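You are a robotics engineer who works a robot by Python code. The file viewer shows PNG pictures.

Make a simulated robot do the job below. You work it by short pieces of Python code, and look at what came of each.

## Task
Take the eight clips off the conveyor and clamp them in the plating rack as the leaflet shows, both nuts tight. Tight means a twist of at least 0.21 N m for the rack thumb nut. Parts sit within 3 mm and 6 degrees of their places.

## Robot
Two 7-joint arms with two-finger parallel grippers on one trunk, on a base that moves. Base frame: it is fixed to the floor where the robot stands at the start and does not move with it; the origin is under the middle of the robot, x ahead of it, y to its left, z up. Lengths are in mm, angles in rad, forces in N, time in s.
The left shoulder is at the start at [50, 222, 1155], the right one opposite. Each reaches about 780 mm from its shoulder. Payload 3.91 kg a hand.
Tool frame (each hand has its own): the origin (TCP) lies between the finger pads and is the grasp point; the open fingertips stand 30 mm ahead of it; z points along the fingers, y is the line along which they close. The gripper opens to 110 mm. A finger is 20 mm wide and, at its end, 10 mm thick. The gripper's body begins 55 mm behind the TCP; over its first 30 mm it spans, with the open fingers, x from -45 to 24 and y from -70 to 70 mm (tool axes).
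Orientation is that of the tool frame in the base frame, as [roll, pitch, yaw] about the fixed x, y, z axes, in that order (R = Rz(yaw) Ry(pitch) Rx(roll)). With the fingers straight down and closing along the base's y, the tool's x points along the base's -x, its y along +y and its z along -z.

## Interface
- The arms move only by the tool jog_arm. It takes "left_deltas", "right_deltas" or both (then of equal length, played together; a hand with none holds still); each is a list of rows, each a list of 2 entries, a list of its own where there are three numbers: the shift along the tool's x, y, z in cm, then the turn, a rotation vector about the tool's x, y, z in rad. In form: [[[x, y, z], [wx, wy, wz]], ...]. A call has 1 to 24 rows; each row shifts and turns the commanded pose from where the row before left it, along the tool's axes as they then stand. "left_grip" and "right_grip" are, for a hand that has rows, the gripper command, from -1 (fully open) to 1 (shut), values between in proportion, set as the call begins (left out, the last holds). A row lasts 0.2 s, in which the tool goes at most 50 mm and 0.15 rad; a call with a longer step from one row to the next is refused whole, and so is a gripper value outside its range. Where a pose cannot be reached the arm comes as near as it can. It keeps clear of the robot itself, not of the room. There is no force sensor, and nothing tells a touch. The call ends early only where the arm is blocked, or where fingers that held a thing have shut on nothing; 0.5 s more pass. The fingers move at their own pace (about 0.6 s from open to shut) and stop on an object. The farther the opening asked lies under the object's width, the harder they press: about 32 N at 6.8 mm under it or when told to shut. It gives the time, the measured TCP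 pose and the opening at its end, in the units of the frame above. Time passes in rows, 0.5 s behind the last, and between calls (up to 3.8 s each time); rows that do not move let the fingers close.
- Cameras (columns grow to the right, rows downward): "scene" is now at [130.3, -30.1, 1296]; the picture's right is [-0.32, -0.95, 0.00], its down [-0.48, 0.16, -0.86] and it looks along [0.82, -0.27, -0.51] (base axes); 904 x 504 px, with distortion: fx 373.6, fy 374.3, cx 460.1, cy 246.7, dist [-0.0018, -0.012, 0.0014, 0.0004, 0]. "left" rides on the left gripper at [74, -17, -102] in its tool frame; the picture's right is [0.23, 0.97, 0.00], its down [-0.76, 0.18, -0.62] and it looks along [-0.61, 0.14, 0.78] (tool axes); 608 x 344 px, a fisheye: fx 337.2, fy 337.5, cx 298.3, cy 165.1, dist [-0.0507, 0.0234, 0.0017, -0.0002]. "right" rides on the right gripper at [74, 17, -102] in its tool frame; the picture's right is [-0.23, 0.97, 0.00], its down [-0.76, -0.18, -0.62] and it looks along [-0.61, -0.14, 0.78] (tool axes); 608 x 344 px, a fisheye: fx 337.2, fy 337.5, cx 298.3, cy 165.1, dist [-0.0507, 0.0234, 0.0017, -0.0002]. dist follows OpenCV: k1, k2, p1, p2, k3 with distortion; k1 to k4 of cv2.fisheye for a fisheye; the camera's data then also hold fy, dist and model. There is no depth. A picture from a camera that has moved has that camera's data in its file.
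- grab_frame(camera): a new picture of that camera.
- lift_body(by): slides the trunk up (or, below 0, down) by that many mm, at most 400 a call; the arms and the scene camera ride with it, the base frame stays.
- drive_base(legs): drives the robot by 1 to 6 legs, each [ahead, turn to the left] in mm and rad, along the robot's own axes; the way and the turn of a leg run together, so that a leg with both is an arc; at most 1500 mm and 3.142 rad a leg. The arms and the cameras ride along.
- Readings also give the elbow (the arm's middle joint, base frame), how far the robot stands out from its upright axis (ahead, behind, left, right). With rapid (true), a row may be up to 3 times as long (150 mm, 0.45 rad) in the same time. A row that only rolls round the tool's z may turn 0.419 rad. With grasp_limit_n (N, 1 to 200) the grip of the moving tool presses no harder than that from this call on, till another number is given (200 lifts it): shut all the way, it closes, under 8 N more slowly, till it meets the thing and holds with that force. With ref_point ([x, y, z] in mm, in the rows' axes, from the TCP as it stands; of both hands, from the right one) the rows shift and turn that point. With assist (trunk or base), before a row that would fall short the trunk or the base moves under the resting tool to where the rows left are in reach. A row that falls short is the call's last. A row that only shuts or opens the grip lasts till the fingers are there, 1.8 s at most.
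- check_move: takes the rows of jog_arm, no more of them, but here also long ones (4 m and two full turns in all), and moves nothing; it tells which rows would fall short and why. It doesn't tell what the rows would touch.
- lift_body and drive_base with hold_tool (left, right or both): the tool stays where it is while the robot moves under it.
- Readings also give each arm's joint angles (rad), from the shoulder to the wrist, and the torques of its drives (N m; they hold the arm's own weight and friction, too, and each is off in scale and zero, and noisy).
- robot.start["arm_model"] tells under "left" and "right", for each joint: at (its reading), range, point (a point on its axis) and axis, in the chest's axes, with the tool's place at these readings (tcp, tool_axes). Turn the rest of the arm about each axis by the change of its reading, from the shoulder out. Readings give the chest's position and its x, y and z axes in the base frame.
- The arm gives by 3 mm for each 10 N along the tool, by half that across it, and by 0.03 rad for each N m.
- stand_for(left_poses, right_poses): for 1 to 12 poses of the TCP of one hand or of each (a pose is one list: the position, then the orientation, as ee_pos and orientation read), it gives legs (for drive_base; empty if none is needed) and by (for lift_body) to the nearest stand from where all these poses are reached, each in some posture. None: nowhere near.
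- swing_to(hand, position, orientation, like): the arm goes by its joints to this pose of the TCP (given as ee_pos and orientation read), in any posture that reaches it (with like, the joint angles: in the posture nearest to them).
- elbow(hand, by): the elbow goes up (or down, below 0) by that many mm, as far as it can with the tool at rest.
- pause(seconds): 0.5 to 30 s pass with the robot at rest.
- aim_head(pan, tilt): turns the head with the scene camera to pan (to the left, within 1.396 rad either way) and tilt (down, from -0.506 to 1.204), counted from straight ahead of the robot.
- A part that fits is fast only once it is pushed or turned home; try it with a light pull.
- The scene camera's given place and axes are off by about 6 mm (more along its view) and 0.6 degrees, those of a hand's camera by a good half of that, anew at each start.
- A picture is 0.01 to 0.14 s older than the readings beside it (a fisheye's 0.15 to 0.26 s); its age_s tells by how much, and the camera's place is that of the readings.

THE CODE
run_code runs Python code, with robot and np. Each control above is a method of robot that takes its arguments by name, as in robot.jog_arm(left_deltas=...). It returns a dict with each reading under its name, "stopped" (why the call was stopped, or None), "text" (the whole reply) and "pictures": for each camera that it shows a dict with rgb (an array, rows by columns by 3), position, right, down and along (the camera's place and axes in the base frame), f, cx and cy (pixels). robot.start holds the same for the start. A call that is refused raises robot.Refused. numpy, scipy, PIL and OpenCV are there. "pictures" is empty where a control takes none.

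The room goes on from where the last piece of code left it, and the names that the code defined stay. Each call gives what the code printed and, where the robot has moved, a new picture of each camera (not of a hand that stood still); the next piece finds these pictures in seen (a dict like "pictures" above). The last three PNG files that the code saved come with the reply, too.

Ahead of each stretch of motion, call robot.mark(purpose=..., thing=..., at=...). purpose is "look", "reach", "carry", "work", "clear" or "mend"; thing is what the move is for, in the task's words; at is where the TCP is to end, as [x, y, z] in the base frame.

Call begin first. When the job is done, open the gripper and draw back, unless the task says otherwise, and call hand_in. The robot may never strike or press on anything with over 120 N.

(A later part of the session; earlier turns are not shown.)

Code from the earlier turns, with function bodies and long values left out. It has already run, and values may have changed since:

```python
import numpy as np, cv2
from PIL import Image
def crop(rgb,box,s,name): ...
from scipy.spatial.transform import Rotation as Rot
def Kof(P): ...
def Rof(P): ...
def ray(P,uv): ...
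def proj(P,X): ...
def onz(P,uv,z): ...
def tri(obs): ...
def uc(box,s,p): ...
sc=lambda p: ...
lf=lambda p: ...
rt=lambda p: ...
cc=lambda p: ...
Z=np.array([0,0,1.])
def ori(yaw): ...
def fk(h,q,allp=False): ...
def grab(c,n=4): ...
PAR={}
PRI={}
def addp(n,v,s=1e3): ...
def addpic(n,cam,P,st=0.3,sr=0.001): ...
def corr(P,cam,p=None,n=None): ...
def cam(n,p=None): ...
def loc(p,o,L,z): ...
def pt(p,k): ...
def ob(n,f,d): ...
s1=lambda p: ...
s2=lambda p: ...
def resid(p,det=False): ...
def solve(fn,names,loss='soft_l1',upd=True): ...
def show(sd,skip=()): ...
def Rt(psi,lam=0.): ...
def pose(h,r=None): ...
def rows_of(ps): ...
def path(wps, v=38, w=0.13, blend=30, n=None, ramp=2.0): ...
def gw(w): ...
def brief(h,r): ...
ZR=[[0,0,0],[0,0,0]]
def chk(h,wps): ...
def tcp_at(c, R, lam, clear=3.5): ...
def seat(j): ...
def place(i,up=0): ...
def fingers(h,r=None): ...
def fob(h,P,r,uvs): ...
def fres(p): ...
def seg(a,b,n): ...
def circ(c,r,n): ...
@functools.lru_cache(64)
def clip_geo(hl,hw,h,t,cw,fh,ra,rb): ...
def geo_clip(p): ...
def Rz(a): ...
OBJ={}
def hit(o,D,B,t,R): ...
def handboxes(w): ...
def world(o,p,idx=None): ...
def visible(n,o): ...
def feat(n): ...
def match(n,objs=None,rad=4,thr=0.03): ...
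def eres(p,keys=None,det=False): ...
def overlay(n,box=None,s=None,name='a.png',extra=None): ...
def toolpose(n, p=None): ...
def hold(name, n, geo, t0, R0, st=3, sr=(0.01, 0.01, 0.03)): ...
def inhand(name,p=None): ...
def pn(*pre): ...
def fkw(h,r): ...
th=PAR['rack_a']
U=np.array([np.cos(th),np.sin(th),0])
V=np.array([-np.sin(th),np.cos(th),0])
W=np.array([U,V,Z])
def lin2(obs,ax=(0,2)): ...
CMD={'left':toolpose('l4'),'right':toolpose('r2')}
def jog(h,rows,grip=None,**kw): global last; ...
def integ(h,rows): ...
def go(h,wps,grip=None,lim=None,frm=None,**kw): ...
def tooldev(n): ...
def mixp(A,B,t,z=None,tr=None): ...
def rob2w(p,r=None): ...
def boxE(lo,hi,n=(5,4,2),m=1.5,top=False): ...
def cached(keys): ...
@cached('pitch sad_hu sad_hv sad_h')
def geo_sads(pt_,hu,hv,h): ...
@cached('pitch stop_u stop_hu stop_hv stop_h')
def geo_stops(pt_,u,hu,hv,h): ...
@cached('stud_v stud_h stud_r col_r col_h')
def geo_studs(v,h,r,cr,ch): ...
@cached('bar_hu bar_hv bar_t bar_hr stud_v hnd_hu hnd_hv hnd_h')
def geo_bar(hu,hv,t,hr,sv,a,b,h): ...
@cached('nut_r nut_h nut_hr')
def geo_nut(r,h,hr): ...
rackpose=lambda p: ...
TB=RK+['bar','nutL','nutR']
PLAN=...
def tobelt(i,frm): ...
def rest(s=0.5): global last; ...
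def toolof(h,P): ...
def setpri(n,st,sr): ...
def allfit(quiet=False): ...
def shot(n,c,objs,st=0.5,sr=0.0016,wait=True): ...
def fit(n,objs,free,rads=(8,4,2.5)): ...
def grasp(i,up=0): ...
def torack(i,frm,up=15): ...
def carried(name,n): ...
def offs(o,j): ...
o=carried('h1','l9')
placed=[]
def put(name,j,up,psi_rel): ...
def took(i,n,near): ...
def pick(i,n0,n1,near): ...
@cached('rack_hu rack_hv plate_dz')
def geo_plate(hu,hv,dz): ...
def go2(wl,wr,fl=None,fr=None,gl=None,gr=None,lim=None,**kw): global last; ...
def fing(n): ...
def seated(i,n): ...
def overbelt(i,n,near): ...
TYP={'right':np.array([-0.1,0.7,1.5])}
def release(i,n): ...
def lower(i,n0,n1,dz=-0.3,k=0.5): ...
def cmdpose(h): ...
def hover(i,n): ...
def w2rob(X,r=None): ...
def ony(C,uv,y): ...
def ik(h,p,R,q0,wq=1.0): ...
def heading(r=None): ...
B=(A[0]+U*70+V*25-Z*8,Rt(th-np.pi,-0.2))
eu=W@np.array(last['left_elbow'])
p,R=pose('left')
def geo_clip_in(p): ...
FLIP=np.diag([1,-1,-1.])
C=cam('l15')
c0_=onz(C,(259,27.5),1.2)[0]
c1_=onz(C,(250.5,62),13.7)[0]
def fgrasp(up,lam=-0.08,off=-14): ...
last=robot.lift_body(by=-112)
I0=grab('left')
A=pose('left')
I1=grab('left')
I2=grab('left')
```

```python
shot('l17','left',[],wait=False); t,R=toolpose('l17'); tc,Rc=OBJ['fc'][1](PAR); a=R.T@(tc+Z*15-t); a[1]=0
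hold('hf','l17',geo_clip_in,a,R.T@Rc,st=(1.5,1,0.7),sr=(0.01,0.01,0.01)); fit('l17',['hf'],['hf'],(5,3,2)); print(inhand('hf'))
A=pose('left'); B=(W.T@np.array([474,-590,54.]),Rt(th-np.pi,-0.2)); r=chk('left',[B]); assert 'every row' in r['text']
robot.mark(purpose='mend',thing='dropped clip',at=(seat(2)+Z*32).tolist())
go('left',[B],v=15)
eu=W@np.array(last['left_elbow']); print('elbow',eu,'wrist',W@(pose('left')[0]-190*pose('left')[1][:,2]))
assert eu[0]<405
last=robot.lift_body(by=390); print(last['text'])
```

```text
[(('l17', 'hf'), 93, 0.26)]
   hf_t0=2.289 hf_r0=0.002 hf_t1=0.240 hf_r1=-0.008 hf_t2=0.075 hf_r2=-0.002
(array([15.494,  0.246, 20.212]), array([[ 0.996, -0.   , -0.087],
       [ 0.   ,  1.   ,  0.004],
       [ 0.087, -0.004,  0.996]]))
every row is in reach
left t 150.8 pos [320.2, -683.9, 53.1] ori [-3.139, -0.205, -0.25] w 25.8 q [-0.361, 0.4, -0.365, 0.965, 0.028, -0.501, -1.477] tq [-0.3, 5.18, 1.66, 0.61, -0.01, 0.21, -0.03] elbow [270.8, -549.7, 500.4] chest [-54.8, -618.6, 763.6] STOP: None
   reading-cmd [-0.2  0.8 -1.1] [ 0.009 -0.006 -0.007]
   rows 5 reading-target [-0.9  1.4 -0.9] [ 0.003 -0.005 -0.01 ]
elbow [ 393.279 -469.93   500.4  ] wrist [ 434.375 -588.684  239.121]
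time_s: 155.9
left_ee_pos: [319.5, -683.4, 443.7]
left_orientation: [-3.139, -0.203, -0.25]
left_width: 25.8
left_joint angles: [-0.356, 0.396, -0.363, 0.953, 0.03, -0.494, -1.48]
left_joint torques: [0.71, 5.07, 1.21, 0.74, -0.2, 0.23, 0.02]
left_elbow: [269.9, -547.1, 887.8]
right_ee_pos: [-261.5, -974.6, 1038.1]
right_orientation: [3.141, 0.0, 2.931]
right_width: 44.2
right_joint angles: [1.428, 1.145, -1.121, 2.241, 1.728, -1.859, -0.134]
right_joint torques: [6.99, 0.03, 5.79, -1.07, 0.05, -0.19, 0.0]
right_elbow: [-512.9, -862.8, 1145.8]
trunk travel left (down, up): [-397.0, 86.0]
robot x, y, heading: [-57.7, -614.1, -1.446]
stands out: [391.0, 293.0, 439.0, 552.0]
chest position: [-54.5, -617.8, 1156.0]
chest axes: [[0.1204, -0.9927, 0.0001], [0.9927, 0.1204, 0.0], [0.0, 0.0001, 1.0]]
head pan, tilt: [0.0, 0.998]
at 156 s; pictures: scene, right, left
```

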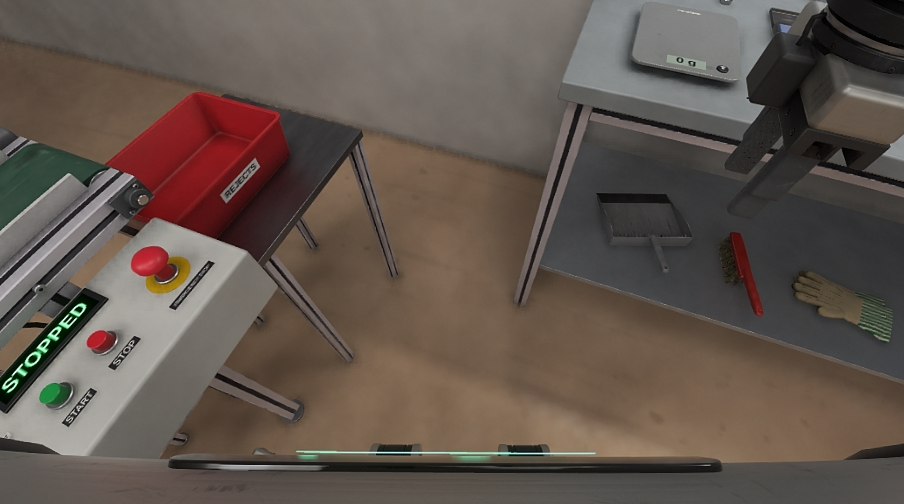

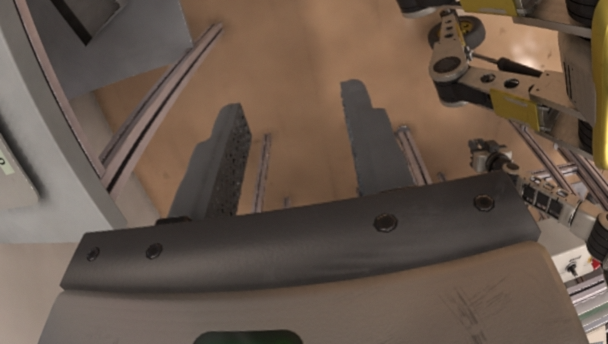

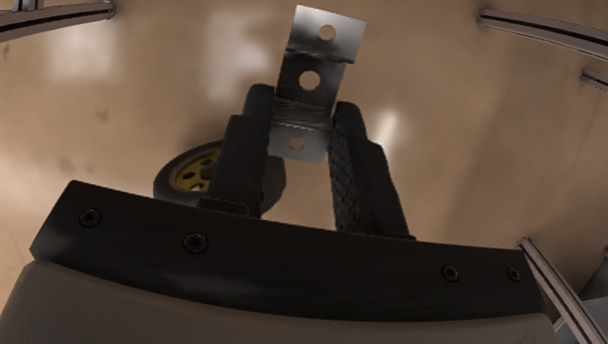

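```python
def handover(c=(360,-10,-130),lam=0.8,psi=np.pi/2,flip=0,back=0):
    # chest-frame poses of both tools; c is the clip's flange centre
    Rr_=Rt(psi,lam); c=np.array(c,float); Rclip=np.array([Rr_[:,1],Rr_[:,0],-Rr_[:,2]]).T@Rz(flip)
    a,B=inhand('hf'); Rl_=Rclip@B.T
    return (c-Rl_@a,Rl_),(c-Rr_[:,2]*(33+back),Rr_)
def ch2w(P_): A=np.array(last['chest axes']).T; u_,s_,v_=np.linalg.svd(A); A=u_@v_; return np.array(last['chest position'])+A@P_[0],A@P_[1]
qnow=np.array(last['left_joint angles']); Ach=np.array(last['chest axes']).T; cp=np.array(last['chest position'])
for flip in (0,np.pi):
    Lp,Rp=handover(flip=flip); print('flip',flip,Lp[1][:,0],np.linalg.det(Lp[1]))
    for q0 in ([0.3,0.4,-0.6,1.6,1.0,-1.2,-1.5],[0.3,0.4,-0.6,1.6,-1.0,1.2,-1.5],[0.3,0.4,-0.6,1.6,2.2,-1.2,0]):
        q,e=ik('left',*Lp,q0,np.array([1,3,1,1,.1,.1,.1])); um=0
        for t in np.linspace(0,1,20):
            p,R,pts=fk('left',qnow+(q-qnow)*t,True)
            um=max([um]+[x[0] for x in [W@(cp+Ach@x) for x in (p+R@[48,0,25],p+R@[95,-17,-115],pts[5]+[20,50,0],p+R@[-45,70,-70],p+R@[24,70,-70],p+R@[24,-70,-70])] if 660<x[2]<920])
        print(q.round(2),round(e,2),fk('left',q,True)[2][3].round(0),'umax',round(um))
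    r=robot.check_move(left_deltas=rows_of([pose('left'),mixp(pose('left'),ch2w(Lp),0.5),ch2w(Lp),ch2w(Lp)]),right_deltas=rows_of([pose('right'),pose('right'),ch2w(handover(flip=flip,back=60)[1]),ch2w(Rp)])); print(r['text'])
print(ik('right',*Rp,last['right_joint angles']))
```

```text
flip 0 [-0.996  0.062 -0.06 ] 0.9999999999999994
[ 0.33  0.32 -0.69  1.54  2.85 -1.19 -0.44] 0.0 [ 157.  304. -266.] umax 480
[ 0.13 -0.39  0.15  1.56 -1.19  1.71 -2.99] 5.27 [ 106.  111. -271.] umax 477
[ 0.33  0.32 -0.69  1.54  2.85 -1.19 -0.44] 0.0 [ 157.  304. -266.] umax 480
every row is in reach
flip 3.141592653589793 [ 0.996  0.062 -0.061] 0.9999999999999994
[-0.11 -0.39  0.05  1.79  1.95 -1.53 -2.99] 1.68 [  39.  110. -276.] umax 431
[ 0.15  0.4  -0.7   1.79 -0.23  0.95 -0.54] 0.0 [ 106.  326. -274.] umax 483
[ 0.12  0.37 -0.66  1.79  2.85 -0.96  2.65] 0.0 [  99.  318. -278.] umax 473
every row is in reach
(array([ 1.156,  0.778, -0.997,  2.144,  1.7  , -1.188, -0.31 ]), np.float64(0.0032687322786159397))
at 156 s; pictures: scene
```

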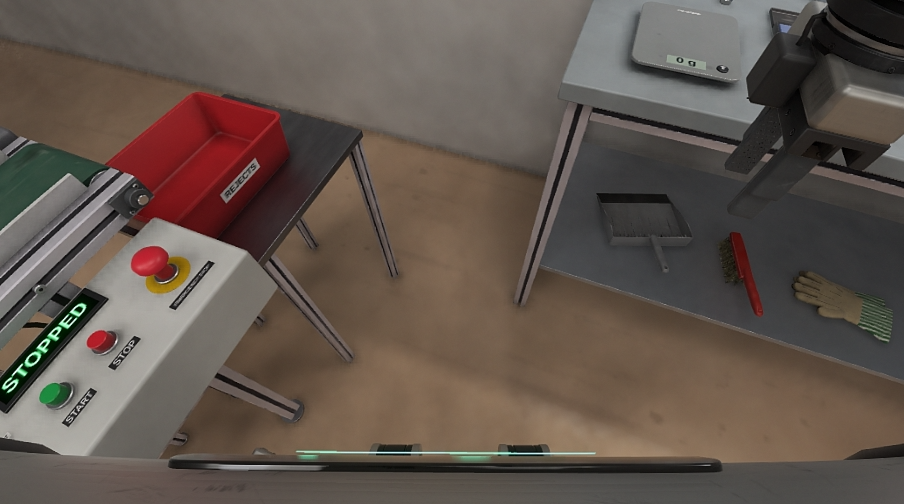

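```python
A=pose('left'); B=(W.T@np.array([425,-605,440.]),Rt(th-np.pi,-0.03)); r=chk('left',[B]); assert 'every row' in r['text']
go('left',[B],v=20)
last=robot.drive_base(legs=[[-672,-0.03]]); print(last['text']); print(W@np.array(last['chest position']))
```

```text
every row is in reach
left t 157.3 pos [271.0, -690.3, 439.7] ori [3.14, -0.032, -0.235] w 25.8 q [-0.312, 0.417, -0.49, 0.976, 0.335, -0.527, -1.614] tq [1.5, 4.75, 0.57, 0.37, 0.02, 0.35, -0.09] elbow [274.0, -556.7, 886.7] chest [-54.5, -618.0, 1155.6] STOP: None
   reading-cmd [  0.6   0.  388.9] [ 0.008 -0.006 -0.003]
   rows 5 reading-target [ 1.8 -1.5 -0.3] [-0.002 -0.002  0.004]
time_s: 161.0
left_ee_pos: [198.9, -40.3, 440.0]
left_orientation: [3.139, -0.031, -0.269]
left_width: 25.8
left_joint angles: [-0.314, 0.417, -0.49, 0.976, 0.335, -0.525, -1.614]
left_joint torques: [1.41, 4.58, 0.96, 0.69, -0.04, 0.24, -0.08]
left_elbow: [204.0, 89.2, 887.8]
right_ee_pos: [-342.5, -308.8, 1038.7]
right_orientation: [3.14, 0.001, 2.899]
right_width: 44.2
right_joint angles: [1.429, 1.145, -1.119, 2.239, 1.731, -1.861, -0.134]
right_joint torques: [7.26, -0.22, 5.72, -0.9, 0.08, -0.21, -0.02]
right_elbow: [-591.8, -188.9, 1141.6]
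trunk travel left (down, up): [-397.0, 85.0]
robot x, y, heading: [-121.4, 40.5, -1.479]
stands out: [392.0, 293.0, 410.0, 553.0]
chest position: [-124.2, 40.9, 1154.6]
chest axes: [[0.0889, -0.996, -0.0005], [0.996, 0.0889, 0.0], [0.0001, -0.0005, 1.0]]
head pan, tilt: [0.0, 0.998]
[-130.353   10.323 1154.6  ]
at 161 s; pictures: scene, right, left
```

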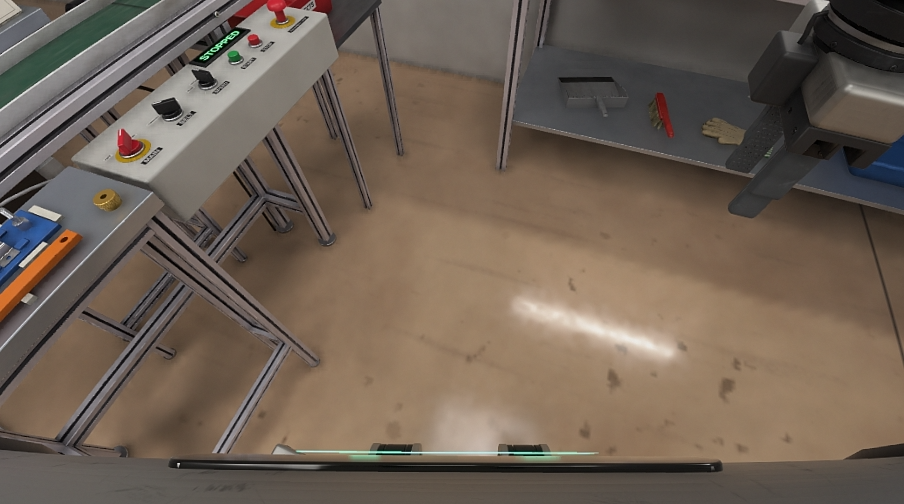

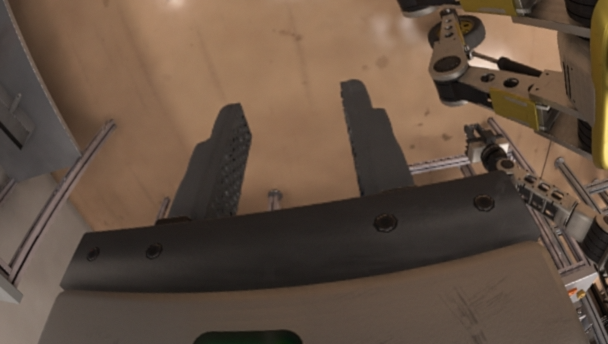

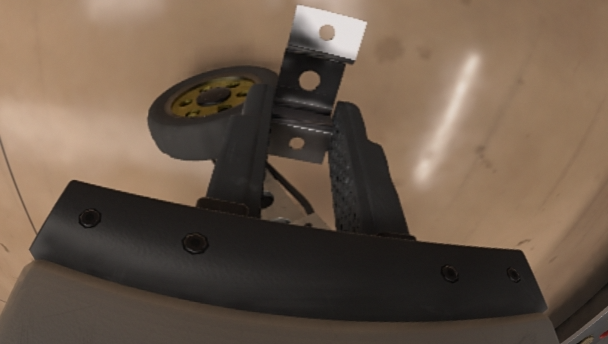

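```python
rest()
Lp,Rp=handover(flip=np.pi); q,e=ik('left',*Lp,[0.15,0.4,-0.7,1.79,-0.23,0.95,-0.54]); Lw=ch2w(Lp)
robot.mark(purpose='mend',thing='dropped clip (turn it over from hand to hand)',at=Lw[0].tolist())
last=robot.swing_to(hand='left',position=Lw[0].tolist(),orientation=Rot.from_matrix(Lw[1]).as_euler('xyz').tolist(),like=q.tolist()); brief('left',last); assert not last['stopped'] and last['left_width']>24
CMD['left']=Lw; CMD['right']=pose('right')
go('right',[ch2w(handover(flip=np.pi,back=80)[1]),ch2w(handover(flip=np.pi,back=28)[1])],lim=8,blend=20,v=30,w=0.12)
shot('l18','left',[]); o=carried('hf','l18'); fit('l18',[o],['hf'],(4,2)); print(inhand('hf'))
shot('r27','right',[],wait=False); t,R=toolpose('r27'); tc,Rc=OBJ[o][1](PAR); tc=tc+Rc[:,2]*1.2
hold('g2','r27',geo_clip,R.T@(tc-t),R.T@Rc,st=1.2,sr=(0.008,0.008,0.008)); overlay('r27',(190,20,410,180),s=5,name='b.png')
fit('r27',['g2'],['g2'],(5,3,2)); print(inhand('g2')); overlay('r27',(190,20,410,180),s=6)
```

```text
Traceback (most recent call last):
  File "code62", line 5, in <module>
    last=robot.swing_to(hand='left',position=Lw[0].tolist(),orientation=Rot.from_matrix(Lw[1]).as_euler('xyz').tolist(),like=q.tolist()); brief('left',last); assert not last['stopped'] and last['left_width']>24
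Refused: it found no way there; nothing moved
at 162 s; pictures: scene
```

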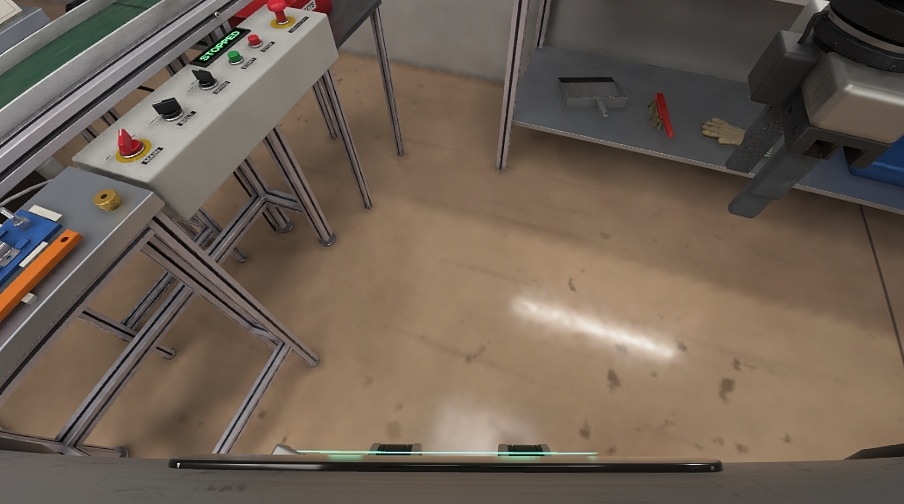

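```python
def swing(h,Pw,q):
    global last
    last=robot.swing_to(hand=h,position=Pw[0].tolist(),orientation=Rot.from_matrix(Pw[1]).as_euler('xyz').tolist(),like=list(map(float,q))); brief(h,last); CMD[h]=Pw; assert not last['stopped']
qm=(np.array(last['left_joint angles'])+q)/2
swing('left',ch2w(fk('left',qm)),qm); assert last['left_width']>24
swing('left',Lw,q); assert last['left_width']>24
CMD['right']=pose('right')
go('right',[ch2w(handover(flip=np.pi,back=80)[1]),ch2w(handover(flip=np.pi,back=28)[1])],lim=8,blend=20,v=30,w=0.12)
shot('l18','left',[]); o=carried('hf','l18'); fit('l18',[o],['hf'],(4,2)); print(inhand('hf'))
shot('r27','right',[],wait=False); t,R=toolpose('r27'); tc,Rc=OBJ[o][1](PAR); tc=tc+Rc[:,2]*1.2
hold('g2','r27',geo_clip,R.T@(tc-t),R.T@Rc,st=1.2,sr=(0.008,0.008,0.008)); overlay('r27',(190,20,410,180),s=4,name='b.png')
fit('r27',['g2'],['g2'],(5,3,2)); print(inhand('g2')); overlay('r27',(190,20,410,180),s=6)
```

```text
left t 163.5 pos [30.6, -362.9, 679.1] ori [1.848, 0.236, -0.412] w 26.0 q [-0.082, 0.412, -0.595, 1.384, 0.037, 0.211, -1.059] tq [6.5, 2.14, 2.51, 3.47, 0.02, 1.27, -0.1] elbow [208.9, 29.9, 875.4] chest [-123.9, 42.7, 1156.1] STOP: None
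left t 165.2 pos [-90.8, -298.3, 1013.4] ori [0.806, 0.06, -1.42] w 25.7 q [0.145, 0.396, -0.696, 1.791, -0.236, 0.946, -0.531] tq [9.9, 1.08, 3.32, 3.27, 0.51, 0.81, -0.1] elbow [209.3, -31.5, 881.3] chest [-123.9, 42.5, 1155.8] STOP: None
right t 167.7 pos [-142.2, -319.5, 1069.1] ori [-3.141, 0.804, -3.053] w 44.2 q [1.222, 0.845, -0.995, 2.143, 1.803, -1.192, -0.344] tq [8.12, 0.89, 6.13, 0.29, 0.16, 0.65, 0.04] elbow [-534.1, -246.4, 1093.3] chest [-123.9, 42.7, 1157.4] STOP: None
   reading-cmd [2.8 2.1 0.8] [ 0.001 -0.004 -0.001]
   rows 11 reading-target [2.8 2.1 0.8] [ 0.001 -0.004 -0.001]
[(('l18', 'hf@l18'), 87, 0.2)]
   hf_t0=2.603 hf_r0=0.015 hf_t1=0.072 hf_r1=0.001 hf_t2=-0.537 hf_r2=0.006
(array([15.856,  0.076, 19.628]), array([[ 0.997, -0.01 , -0.078],
       [ 0.009,  1.   , -0.009],
       [ 0.078,  0.008,  0.997]]))
[(('r27', 'g2'), 77, 0.34)]
   g2_t0=-0.753 g2_r0=0.002 g2_t1=1.207 g2_r1=0.001 g2_t2=-1.800 g2_r2=-0.004
(array([ 1.783, -1.01 , 61.335]), array([[-0.007, -1.   ,  0.01 ],
       [-1.   ,  0.007, -0.01 ],
       [ 0.01 , -0.01 , -1.   ]]))
at 168 s; pictures: scene, right, left, b.png, a.png
```

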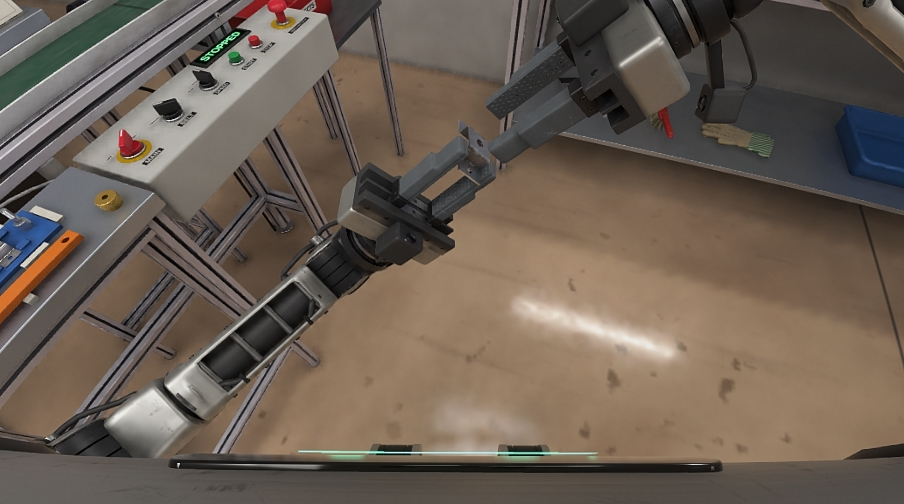

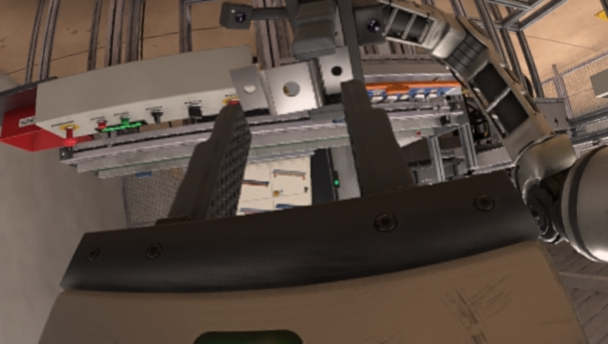

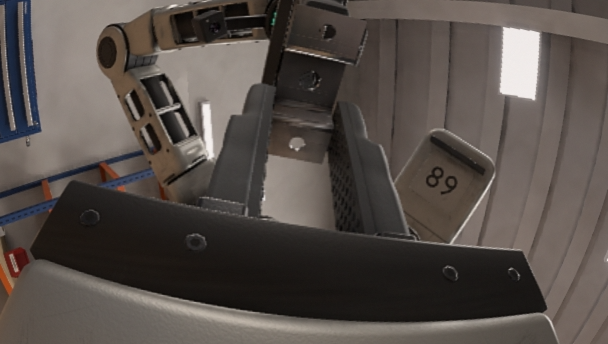

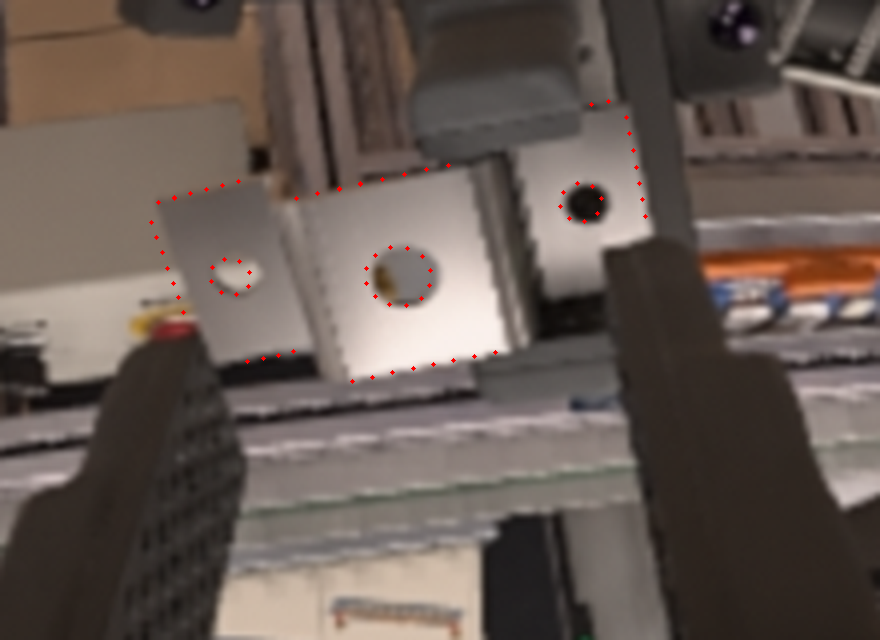

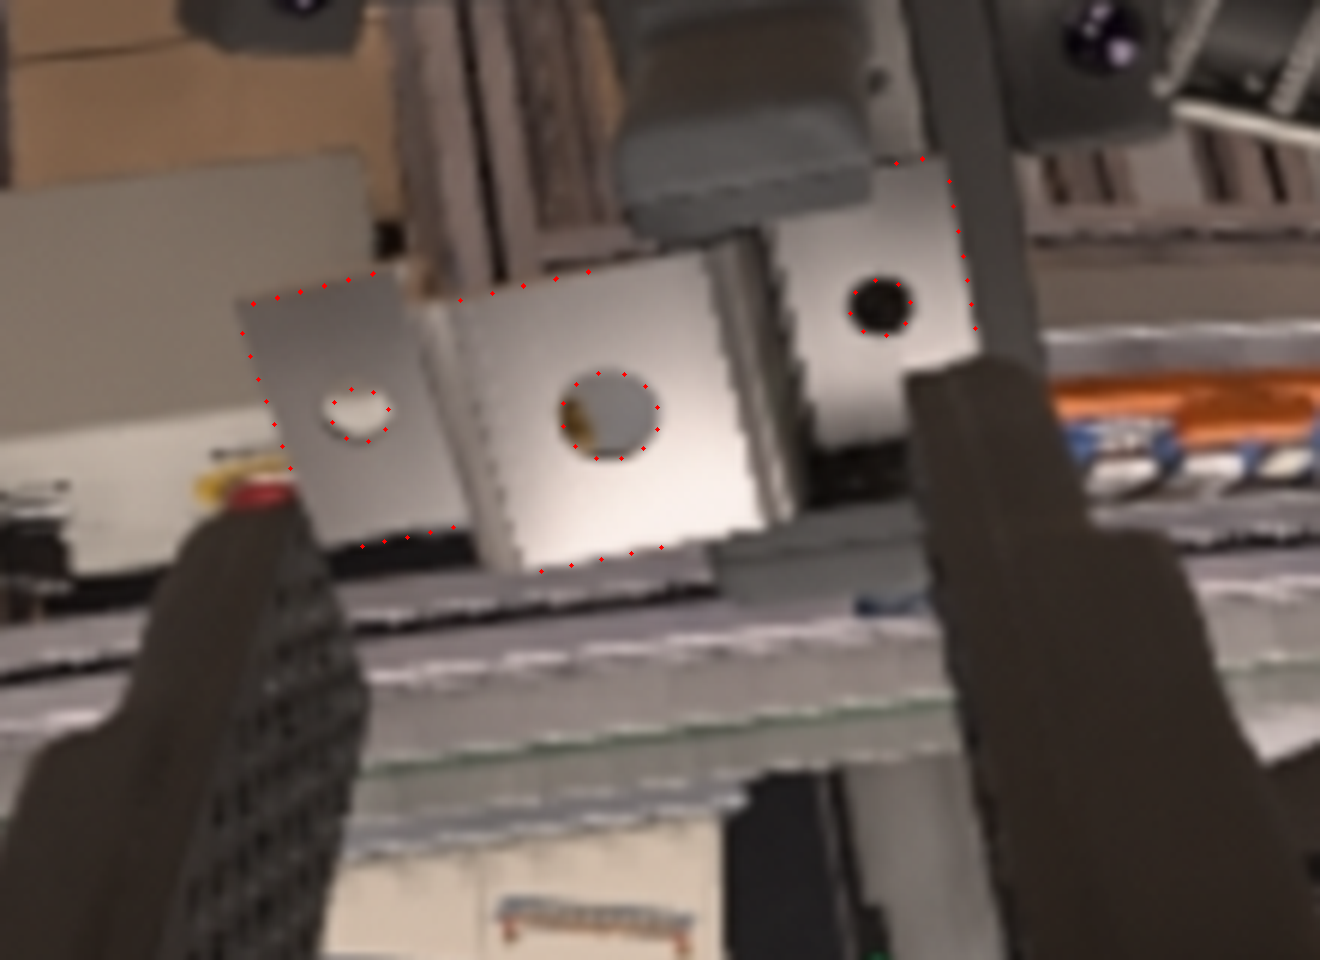

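```python
t,R=toolpose('r27'); a,B=inhand('g2'); B0=np.array([[0,-1,0],[-1,0,0],[0,0,-1.]]); Rn=R@B@B0.T; c=t+R@np.array([2.1,-1.2,60.7])
w=[(c-Rn[:,2]*50,Rn),(c-Rn[:,2]*32.6,Rn)]; r=chk('right',w); assert 'every row' in r['text']
go('right',w,frm=(t,R),v=9,blend=0,grip=40)
shot('r28','right',[]); hold('g3','r28',geo_clip,np.array([0,0,32.6]),B0,st=1.2,sr=(0.008,0.008,0.008)); fit('r28',['g3'],['g3'],(5,3,2)); print(inhand('g3')); overlay('r28',(190,20,410,180),s=6)
```

```text
every row is in reach
right t 169.7 pos [-125.8, -320.9, 1046.6] ori [-3.14, 0.811, -3.037] w 41.7 q [1.178, 0.796, -1.037, 2.133, 1.73, -1.15, -0.351] tq [9.37, 0.18, 5.97, 0.72, 0.19, 0.57, 0.05] elbow [-519.8, -252.1, 1083.5] chest [-124.0, 42.7, 1157.4] STOP: None
   reading-cmd [ 1.1  0.1 -0.3] [-0.002 -0.001  0.002]
   rows 6 reading-target [-0.5 -1.3 -2.1] [-0.004  0.002  0.004]
[(('r28', 'g3'), 49, 0.18)]
   g3_t0=-0.189 g3_r0=0.006 g3_t1=0.770 g3_r1=0.003 g3_t2=0.465 g3_r2=-0.005
(array([-0.77 ,  0.189, 32.135]), array([[ 0.005, -1.   ,  0.006],
       [-1.   , -0.005, -0.003],
       [ 0.003, -0.006, -1.   ]]))
at 170 s; pictures: scene, right, a.png
```

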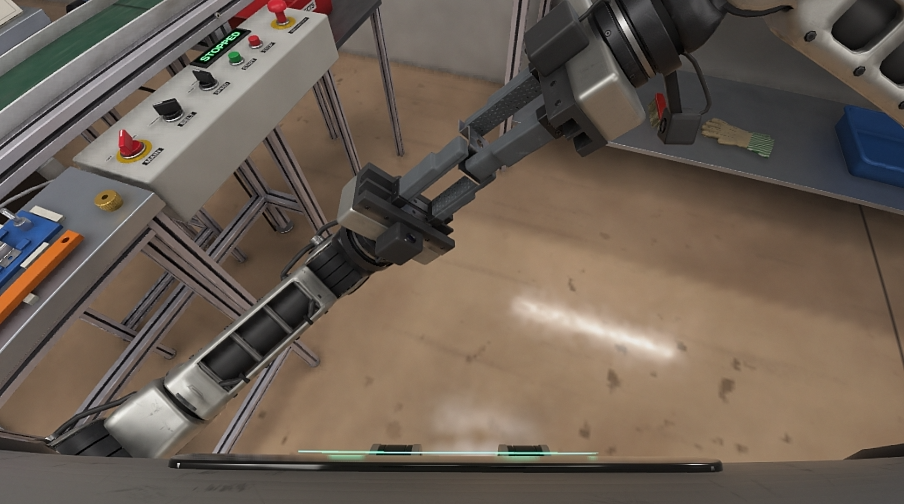

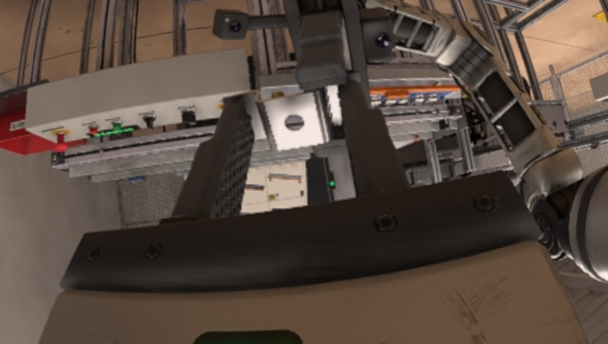

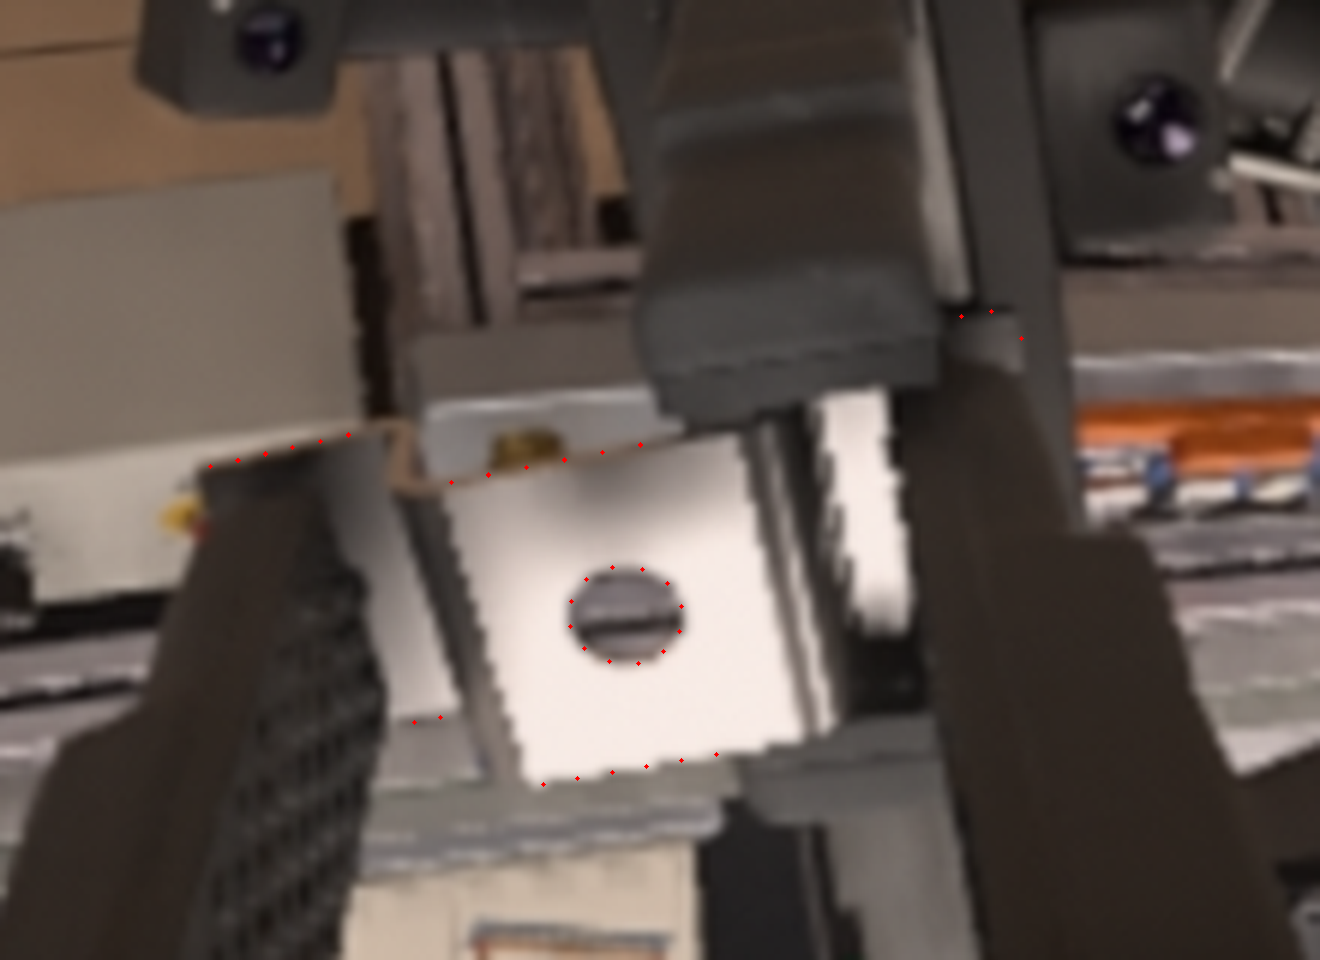

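```python
jog('right',[ZR],grip=0,grasp_limit_n=8)
if last['right_width']>30.3: rest(0.7)
assert 29<last['right_width']<30.3
jog('left',[ZR],grip=48)
A=pose('right'); Al=pose('left')
go2([(Al[0]-Al[1][:,2]*70,Al[1])],[(A[0]-A[1][:,2]*45,A[1]),ch2w((np.array([400,-70,-110.]),Rt(np.pi/2,0)))],v=28,w=0.11,blend=15)
print(last['right_width'])
qn=np.array(last['left_joint angles'])
for q0 in ([1.5,1.0,-1.35,2.1,1.66,-1.73,2.5],[1.5,1.0,-1.35,2.1,-1.48,1.73,2.5]):
    for psi in (1.5,1.5-np.pi):
        qq,e=ik('left',np.array([390,275,-150.]),Rt(psi),q0,np.array([1,1,1,1,.1,.1,.01])); print(psi,qq.round(2),round(e,2),np.array([fk('left',qn+(qq-qn)*t)[0] for t in np.linspace(0,1,6)]).round(0).tolist())
```

```text
right t 171.4 pos [-126.0, -320.8, 1046.8] ori [-3.14, 0.811, -3.037] w 29.6 q [1.18, 0.796, -1.037, 2.133, 1.731, -1.15, -0.351] tq [8.97, 0.32, 6.31, 0.51, 0.13, 0.55, -0.01] elbow [-519.8, -252.1, 1083.5] chest [-124.0, 42.7, 1157.4] STOP: None
   reading-cmd [ 0.9  0.1 -0.1] [-0.002 -0.001  0.002]
left t 172.0 pos [-90.6, -299.2, 1013.0] ori [0.808, 0.06, -1.415] w 47.5 q [0.145, 0.394, -0.696, 1.782, -0.236, 0.951, -0.536] tq [9.04, 0.43, 3.14, 3.33, 0.36, 0.76, -0.08] elbow [211.6, -32.5, 881.2] chest [-124.0, 42.7, 1157.4] STOP: None
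   reading-cmd [-0.4 -0.8  0.2] [ 0.    -0.003  0.004]
left t 174.7 pos [-39.8, -287.7, 963.7] ori [0.808, 0.06, -1.415] w 47.5 q [0.068, 0.478, -0.639, 1.676, -0.195, 1.162, -0.564] tq [8.06, 1.67, 2.98, 3.64, 0.37, 0.81, -0.12] elbow [230.1, -9.1, 887.1] chest [-123.7, 42.9, 1154.7] STOP: None
right t 174.7 pos [-158.2, -362.5, 1048.1] ori [3.139, -0.003, -3.056] w 29.6 q [1.655, 0.482, -1.395, 1.822, 1.702, -1.763, -0.209] tq [10.42, -0.86, 6.7, -0.49, -0.01, -0.12, -0.01] elbow [-433.9, -309.5, 1181.0] chest [-123.7, 42.9, 1154.7] STOP: None
29.6
1.5 [ 1.5   1.13 -1.34  2.02  1.61 -1.73  2.39] 0.0 [[337.0, 55.0, -191.0], [458.0, 54.0, -154.0], [533.0, 71.0, -153.0], [547.0, 115.0, -173.0], [494.0, 190.0, -182.0], [390.0, 275.0, -150.0]]
-1.6415926535897931 [ 1.5   1.13 -1.34  2.02  1.61 -1.73 -0.75] 0.0 [[337.0, 55.0, -191.0], [458.0, 54.0, -154.0], [533.0, 71.0, -153.0], [547.0, 115.0, -173.0], [494.0, 190.0, -182.0], [390.0, 275.0, -150.0]]
1.5 [ 1.5   1.13 -1.34  2.02 -1.53  1.73 -0.75] 0.0 [[337.0, 55.0, -191.0], [305.0, 38.0, -169.0], [292.0, 58.0, -183.0], [312.0, 110.0, -199.0], [352.0, 187.0, -192.0], [390.0, 275.0, -150.0]]
-1.6415926535897931 [ 1.5   1.13 -1.34  2.02 -1.53  1.73  2.39] 0.0 [[337.0, 55.0, -191.0], [305.0, 38.0, -169.0], [292.0, 58.0, -183.0], [312.0, 110.0, -199.0], [352.0, 187.0, -192.0], [390.0, 275.0, -150.0]]
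at 175 s; pictures: scene, right, left
```

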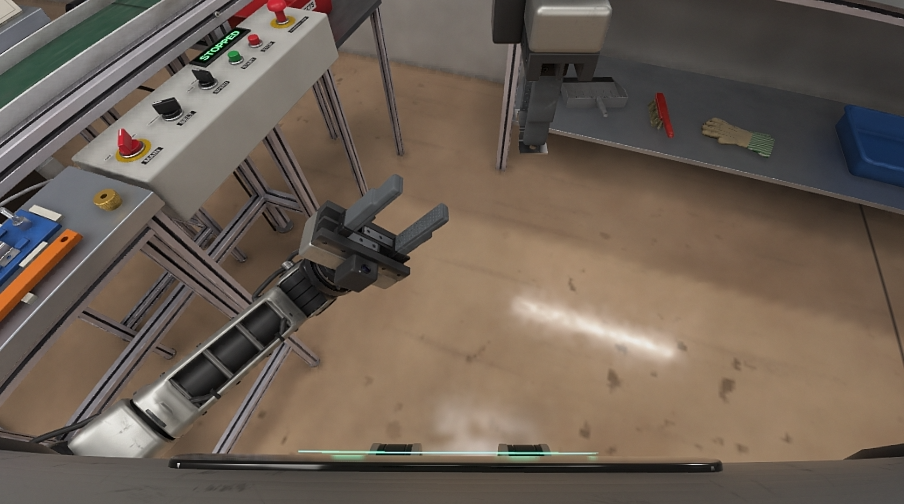

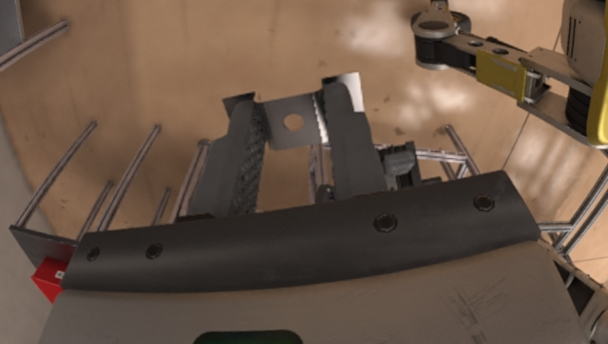

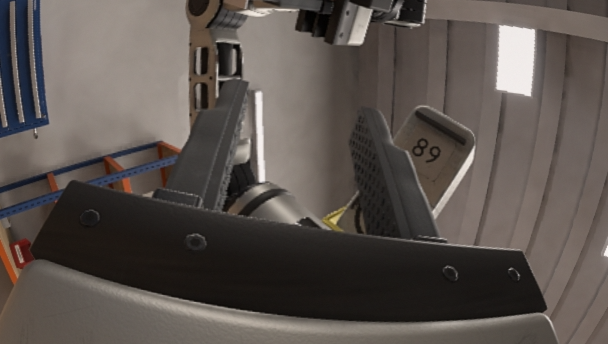

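```python
Lpark=(np.array([390,275,-150.]),Rt(-1.4)); qq,e=ik('left',*Lpark,[1.5,1.0,-1.35,2.1,-1.48,1.73,2.5],np.array([1,1,1,1,.1,.1,.01]))
hp=np.array([[0,35,30],[0,-35,30],[24,70,-55],[24,-70,-55],[-45,70,-55],[-45,-70,-55],[90,-17,-110],[-75,0,-100]])
dm=min(np.linalg.norm(p+hp@R.T-[400,-70,-140],axis=1).min() for p,R in [fk('left',qn+(qq-qn)*t) for t in np.linspace(0,1,30)]); print(qq,dm); assert dm>85
robot.mark(purpose='mend',thing='dropped clip',at=(seat(2)+Z*32).tolist())
swing('left',ch2w(Lpark),qq); assert last['right_width']>29
c=W@np.array(last['chest position']); hd_=np.arctan2(24-c[1],145-c[0]); print(c,hd_)
last=robot.drive_base(legs=[[0,float(th+hd_-heading())],[float(145-c[0]),float(-hd_)]]); print(last['text']); print(W@np.array(last['chest position']),heading()-th)
rest(); CMD={h:pose(h) for h in ('left','right')}
shot('r29','right',TB+placed,1.5,0.003,wait=False); hold('h2n','r29',geo_clip,np.array([-0.7,0,32.2]),B0,st=(0.3,1,0.7),sr=(0.008,0.004,0.004)); fit('r29',['h2n'],['h2n'],(4,2)); print(inhand('h2n'))
fit('r29',['plate','bar','studs','sads']+placed,['r29'],(6,3,2)); tooldev('r29'); overlay('r29')
```

```text
[ 1.496  1.128 -1.343  2.016 -1.53   1.73   2.629] 113.6360966059754
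left t 178.8 pos [184.7, -321.5, 1003.7] ori [3.14, 0.002, 0.261] w 47.5 q [1.443, 1.127, -1.29, 2.018, -1.548, 1.742, 2.627] tq [12.35, 1.27, 7.47, -1.26, 0.03, 0.39, -0.12] elbow [373.6, -109.0, 1144.2] chest [-124.3, 42.4, 1157.0] STOP: None
[-130.805   11.756 1157.   ] 0.04436275975338353
time_s: 184.2
left_ee_pos: [586.4, 157.2, 1005.1]
left_orientation: [3.141, 0.0, 1.499]
left_width: 47.5
left_joint angles: [1.443, 1.126, -1.288, 2.016, -1.548, 1.744, 2.625]
left_joint torques: [12.44, 1.68, 7.61, -1.11, -0.08, 0.34, -0.06]
left_elbow: [443.4, 403.9, 1142.2]
right_ee_pos: [511.8, -181.5, 1047.6]
right_orientation: [3.138, 0.0, -1.814]
right_width: 29.6
right_joint angles: [1.649, 0.483, -1.395, 1.824, 1.696, -1.759, -0.209]
right_joint torques: [11.14, -0.46, 6.76, -0.94, -0.03, -0.13, -0.02]
right_elbow: [371.9, -427.4, 1182.4]
trunk travel left (down, up): [-399.0, 83.0]
robot x, y, heading: [139.8, -15.5, -0.235]
stands out: [456.0, 293.0, 549.0, 403.0]
chest position: [141.7, -17.3, 1156.7]
chest axes: [[0.9712, -0.2382, -0.0003], [0.2382, 0.9712, 0.0001], [0.0002, -0.0002, 1.0]]
head pan, tilt: [0.0, 0.998]
[ 141.766   16.75  1156.7  ] -0.0014194242865533113
[(('r29', 'h2n'), 71, 0.43)]
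   h2n_t0=-0.125 h2n_r0=0.014 h2n_t1=0.026 h2n_r1=-0.000 h2n_t2=0.177 h2n_r2=-0.001
(array([-0.726,  0.125, 32.023]), array([[ 0.001, -1.   ,  0.014],
       [-1.   , -0.001,  0.   ],
       [-0.   , -0.014, -1.   ]]))
[(('r29', 'plate'), 22, 0.27), (('r29', 'bar'), 54, 0.52), (('r29', 'sads'), 30, 0.54), (('r29', 'p1'), 73, 0.29), (('r29', 'p6'), 45, 0.72), (('r29', 'p5'), 116, 0.59), (('r29', 'p4'), 102, 0.65)]
   r29_t0=-0.795 r29_r0=-0.004 r29_t1=-0.430 r29_r1=0.002 r29_t2=-0.127 r29_r2=-0.000
r29 true tip - reading [0.47 0.05 0.14] rot [0.004 0.001 0.002]
r29 true tip - cmd [0.61 0.09 0.62] rot [0.005 0.001 0.003]
at 185 s; pictures: scene, right, left, a.png
```

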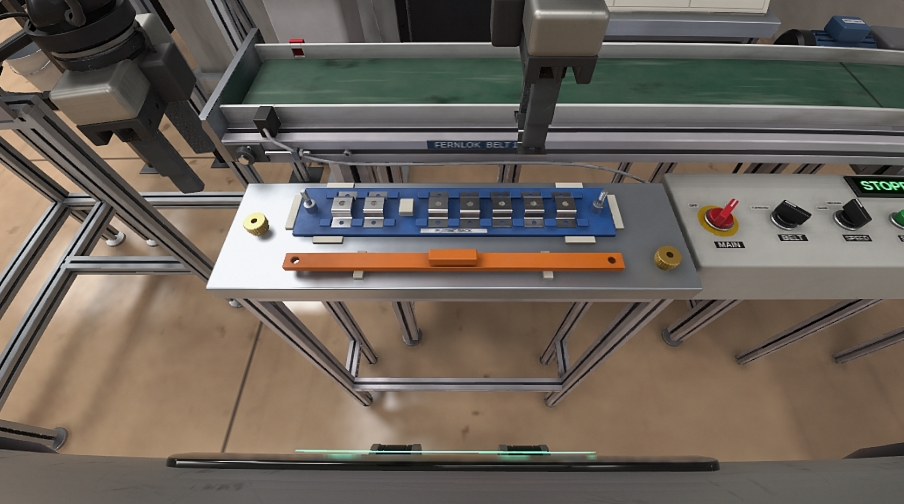

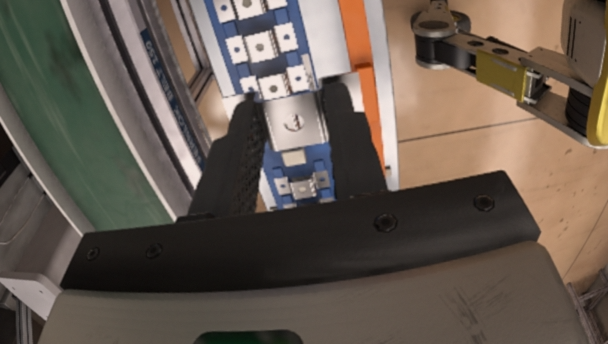

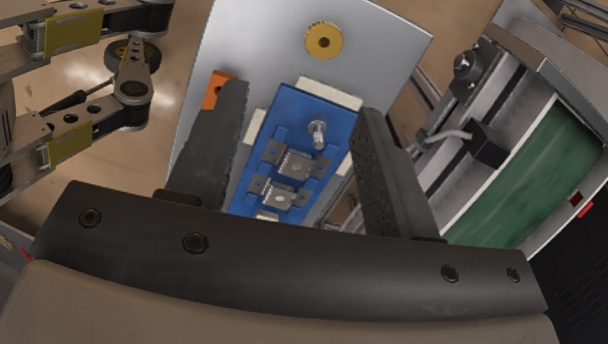

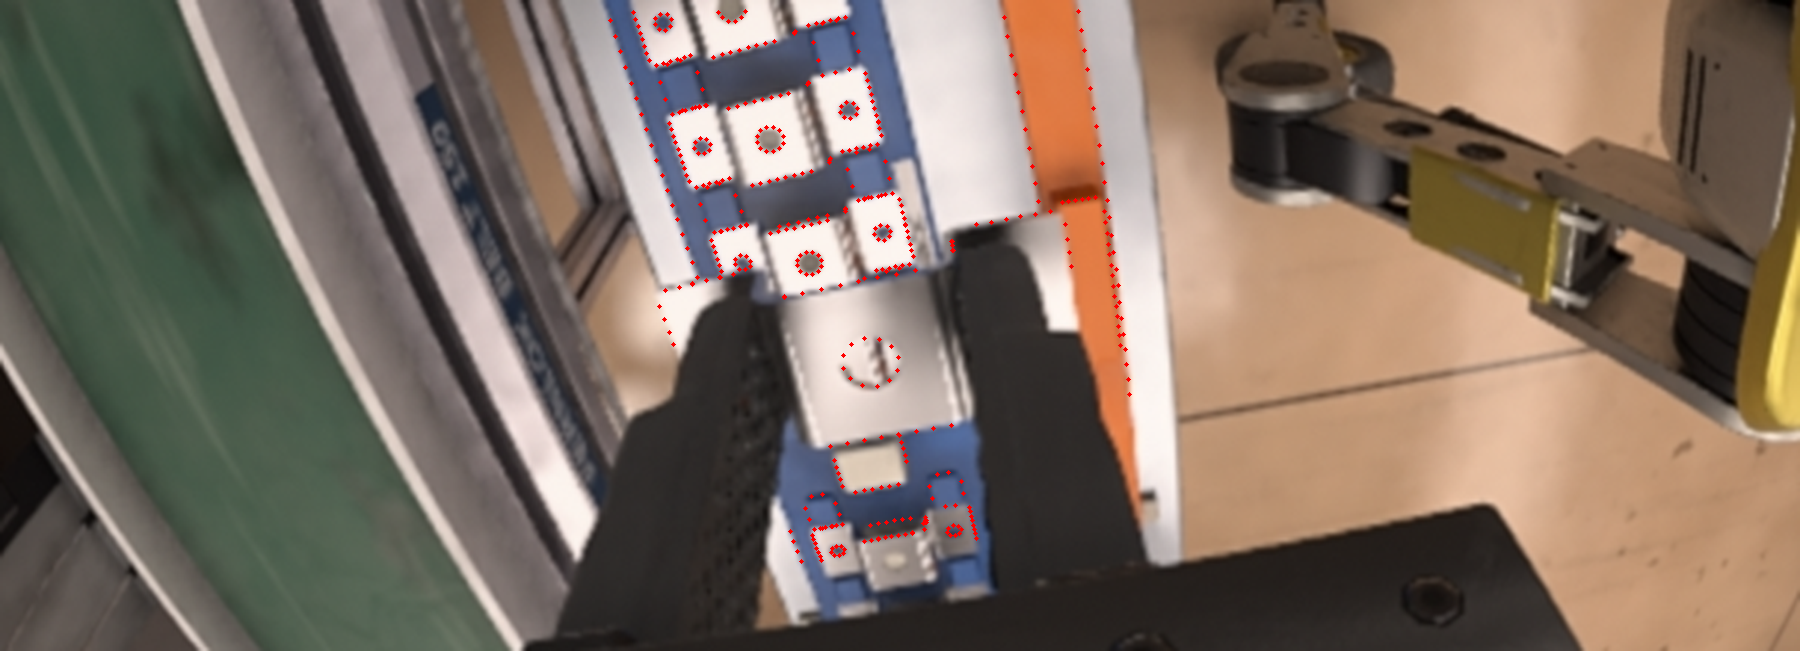

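```python
PLAN['2n']=('right',0,0,2,np.pi/2); PAR['h2n_r0']=0.008
for k in pn('p3'): PAR[k]=PRI[k][0]
CMD['right']=mixp(toolpose('r29'),pose('right'),0.5); TYP['right']=np.array([0,-0.3,0.3])
w=[put('h2n',2,60,np.pi/2),put('h2n',2,15,np.pi/2)]; r=chk('right',w+[put('h2n',2,0,np.pi/2)]); assert 'every row' in r['text']
robot.mark(purpose='carry',thing='clip',at=put('h2n',2,0,np.pi/2)[0].tolist())
go('right',w,frm=CMD['right'],v=32,blend=20); hover('2n','r30')
```

```text
every row is in reach
right t 187.1 pos [583.2, -49.6, 895.4] ori [3.139, -0.007, -1.81] w 29.6 q [1.407, -0.014, -1.602, 1.286, 1.422, -1.504, -0.262] tq [11.62, -1.38, 6.17, 0.72, -0.05, -0.09, 0.01] elbow [426.5, -290.8, 1108.8] chest [141.4, -16.9, 1159.1] STOP: None
   reading-cmd [ 0.7  0.5 -0.9] [ 0.001  0.002 -0.001]
   rows 10 reading-target [ 0.7  0.5 -0.9] [ 0.001  0.002 -0.001]
[(('r30', 'sads'), 8, 0.5), (('r30', 'plate'), 26, 0.28), (('r30', 'bar'), 34, 0.19), (('r30', 'p1'), 32, 0.34), (('r30', 'p3'), 61, 0.3)]
   p3_x=571.778 p3_y=-92.429 p3_a=-0.239 p3_z=1.528 r30_t0=0.402 r30_r0=0.000 r30_t1=0.335 r30_r1=0.000 r30_t2=-0.085 r30_r2=-0.001
[(('r30', 'h2n@r30'), 72, 0.52)]
r30 true tip - reading [-0.36  0.3   0.27] rot [-0.    -0.     0.001]
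r30 true tip - cmd [ 0.05  0.36 -0.14] rot [ 0.002  0.002 -0.003]
h2n@r30 from seat 2 [ 0.04  0.37 14.56] [ 0.002  0.002 -0.003]
at 188 s; pictures: scene, right, a.png
```

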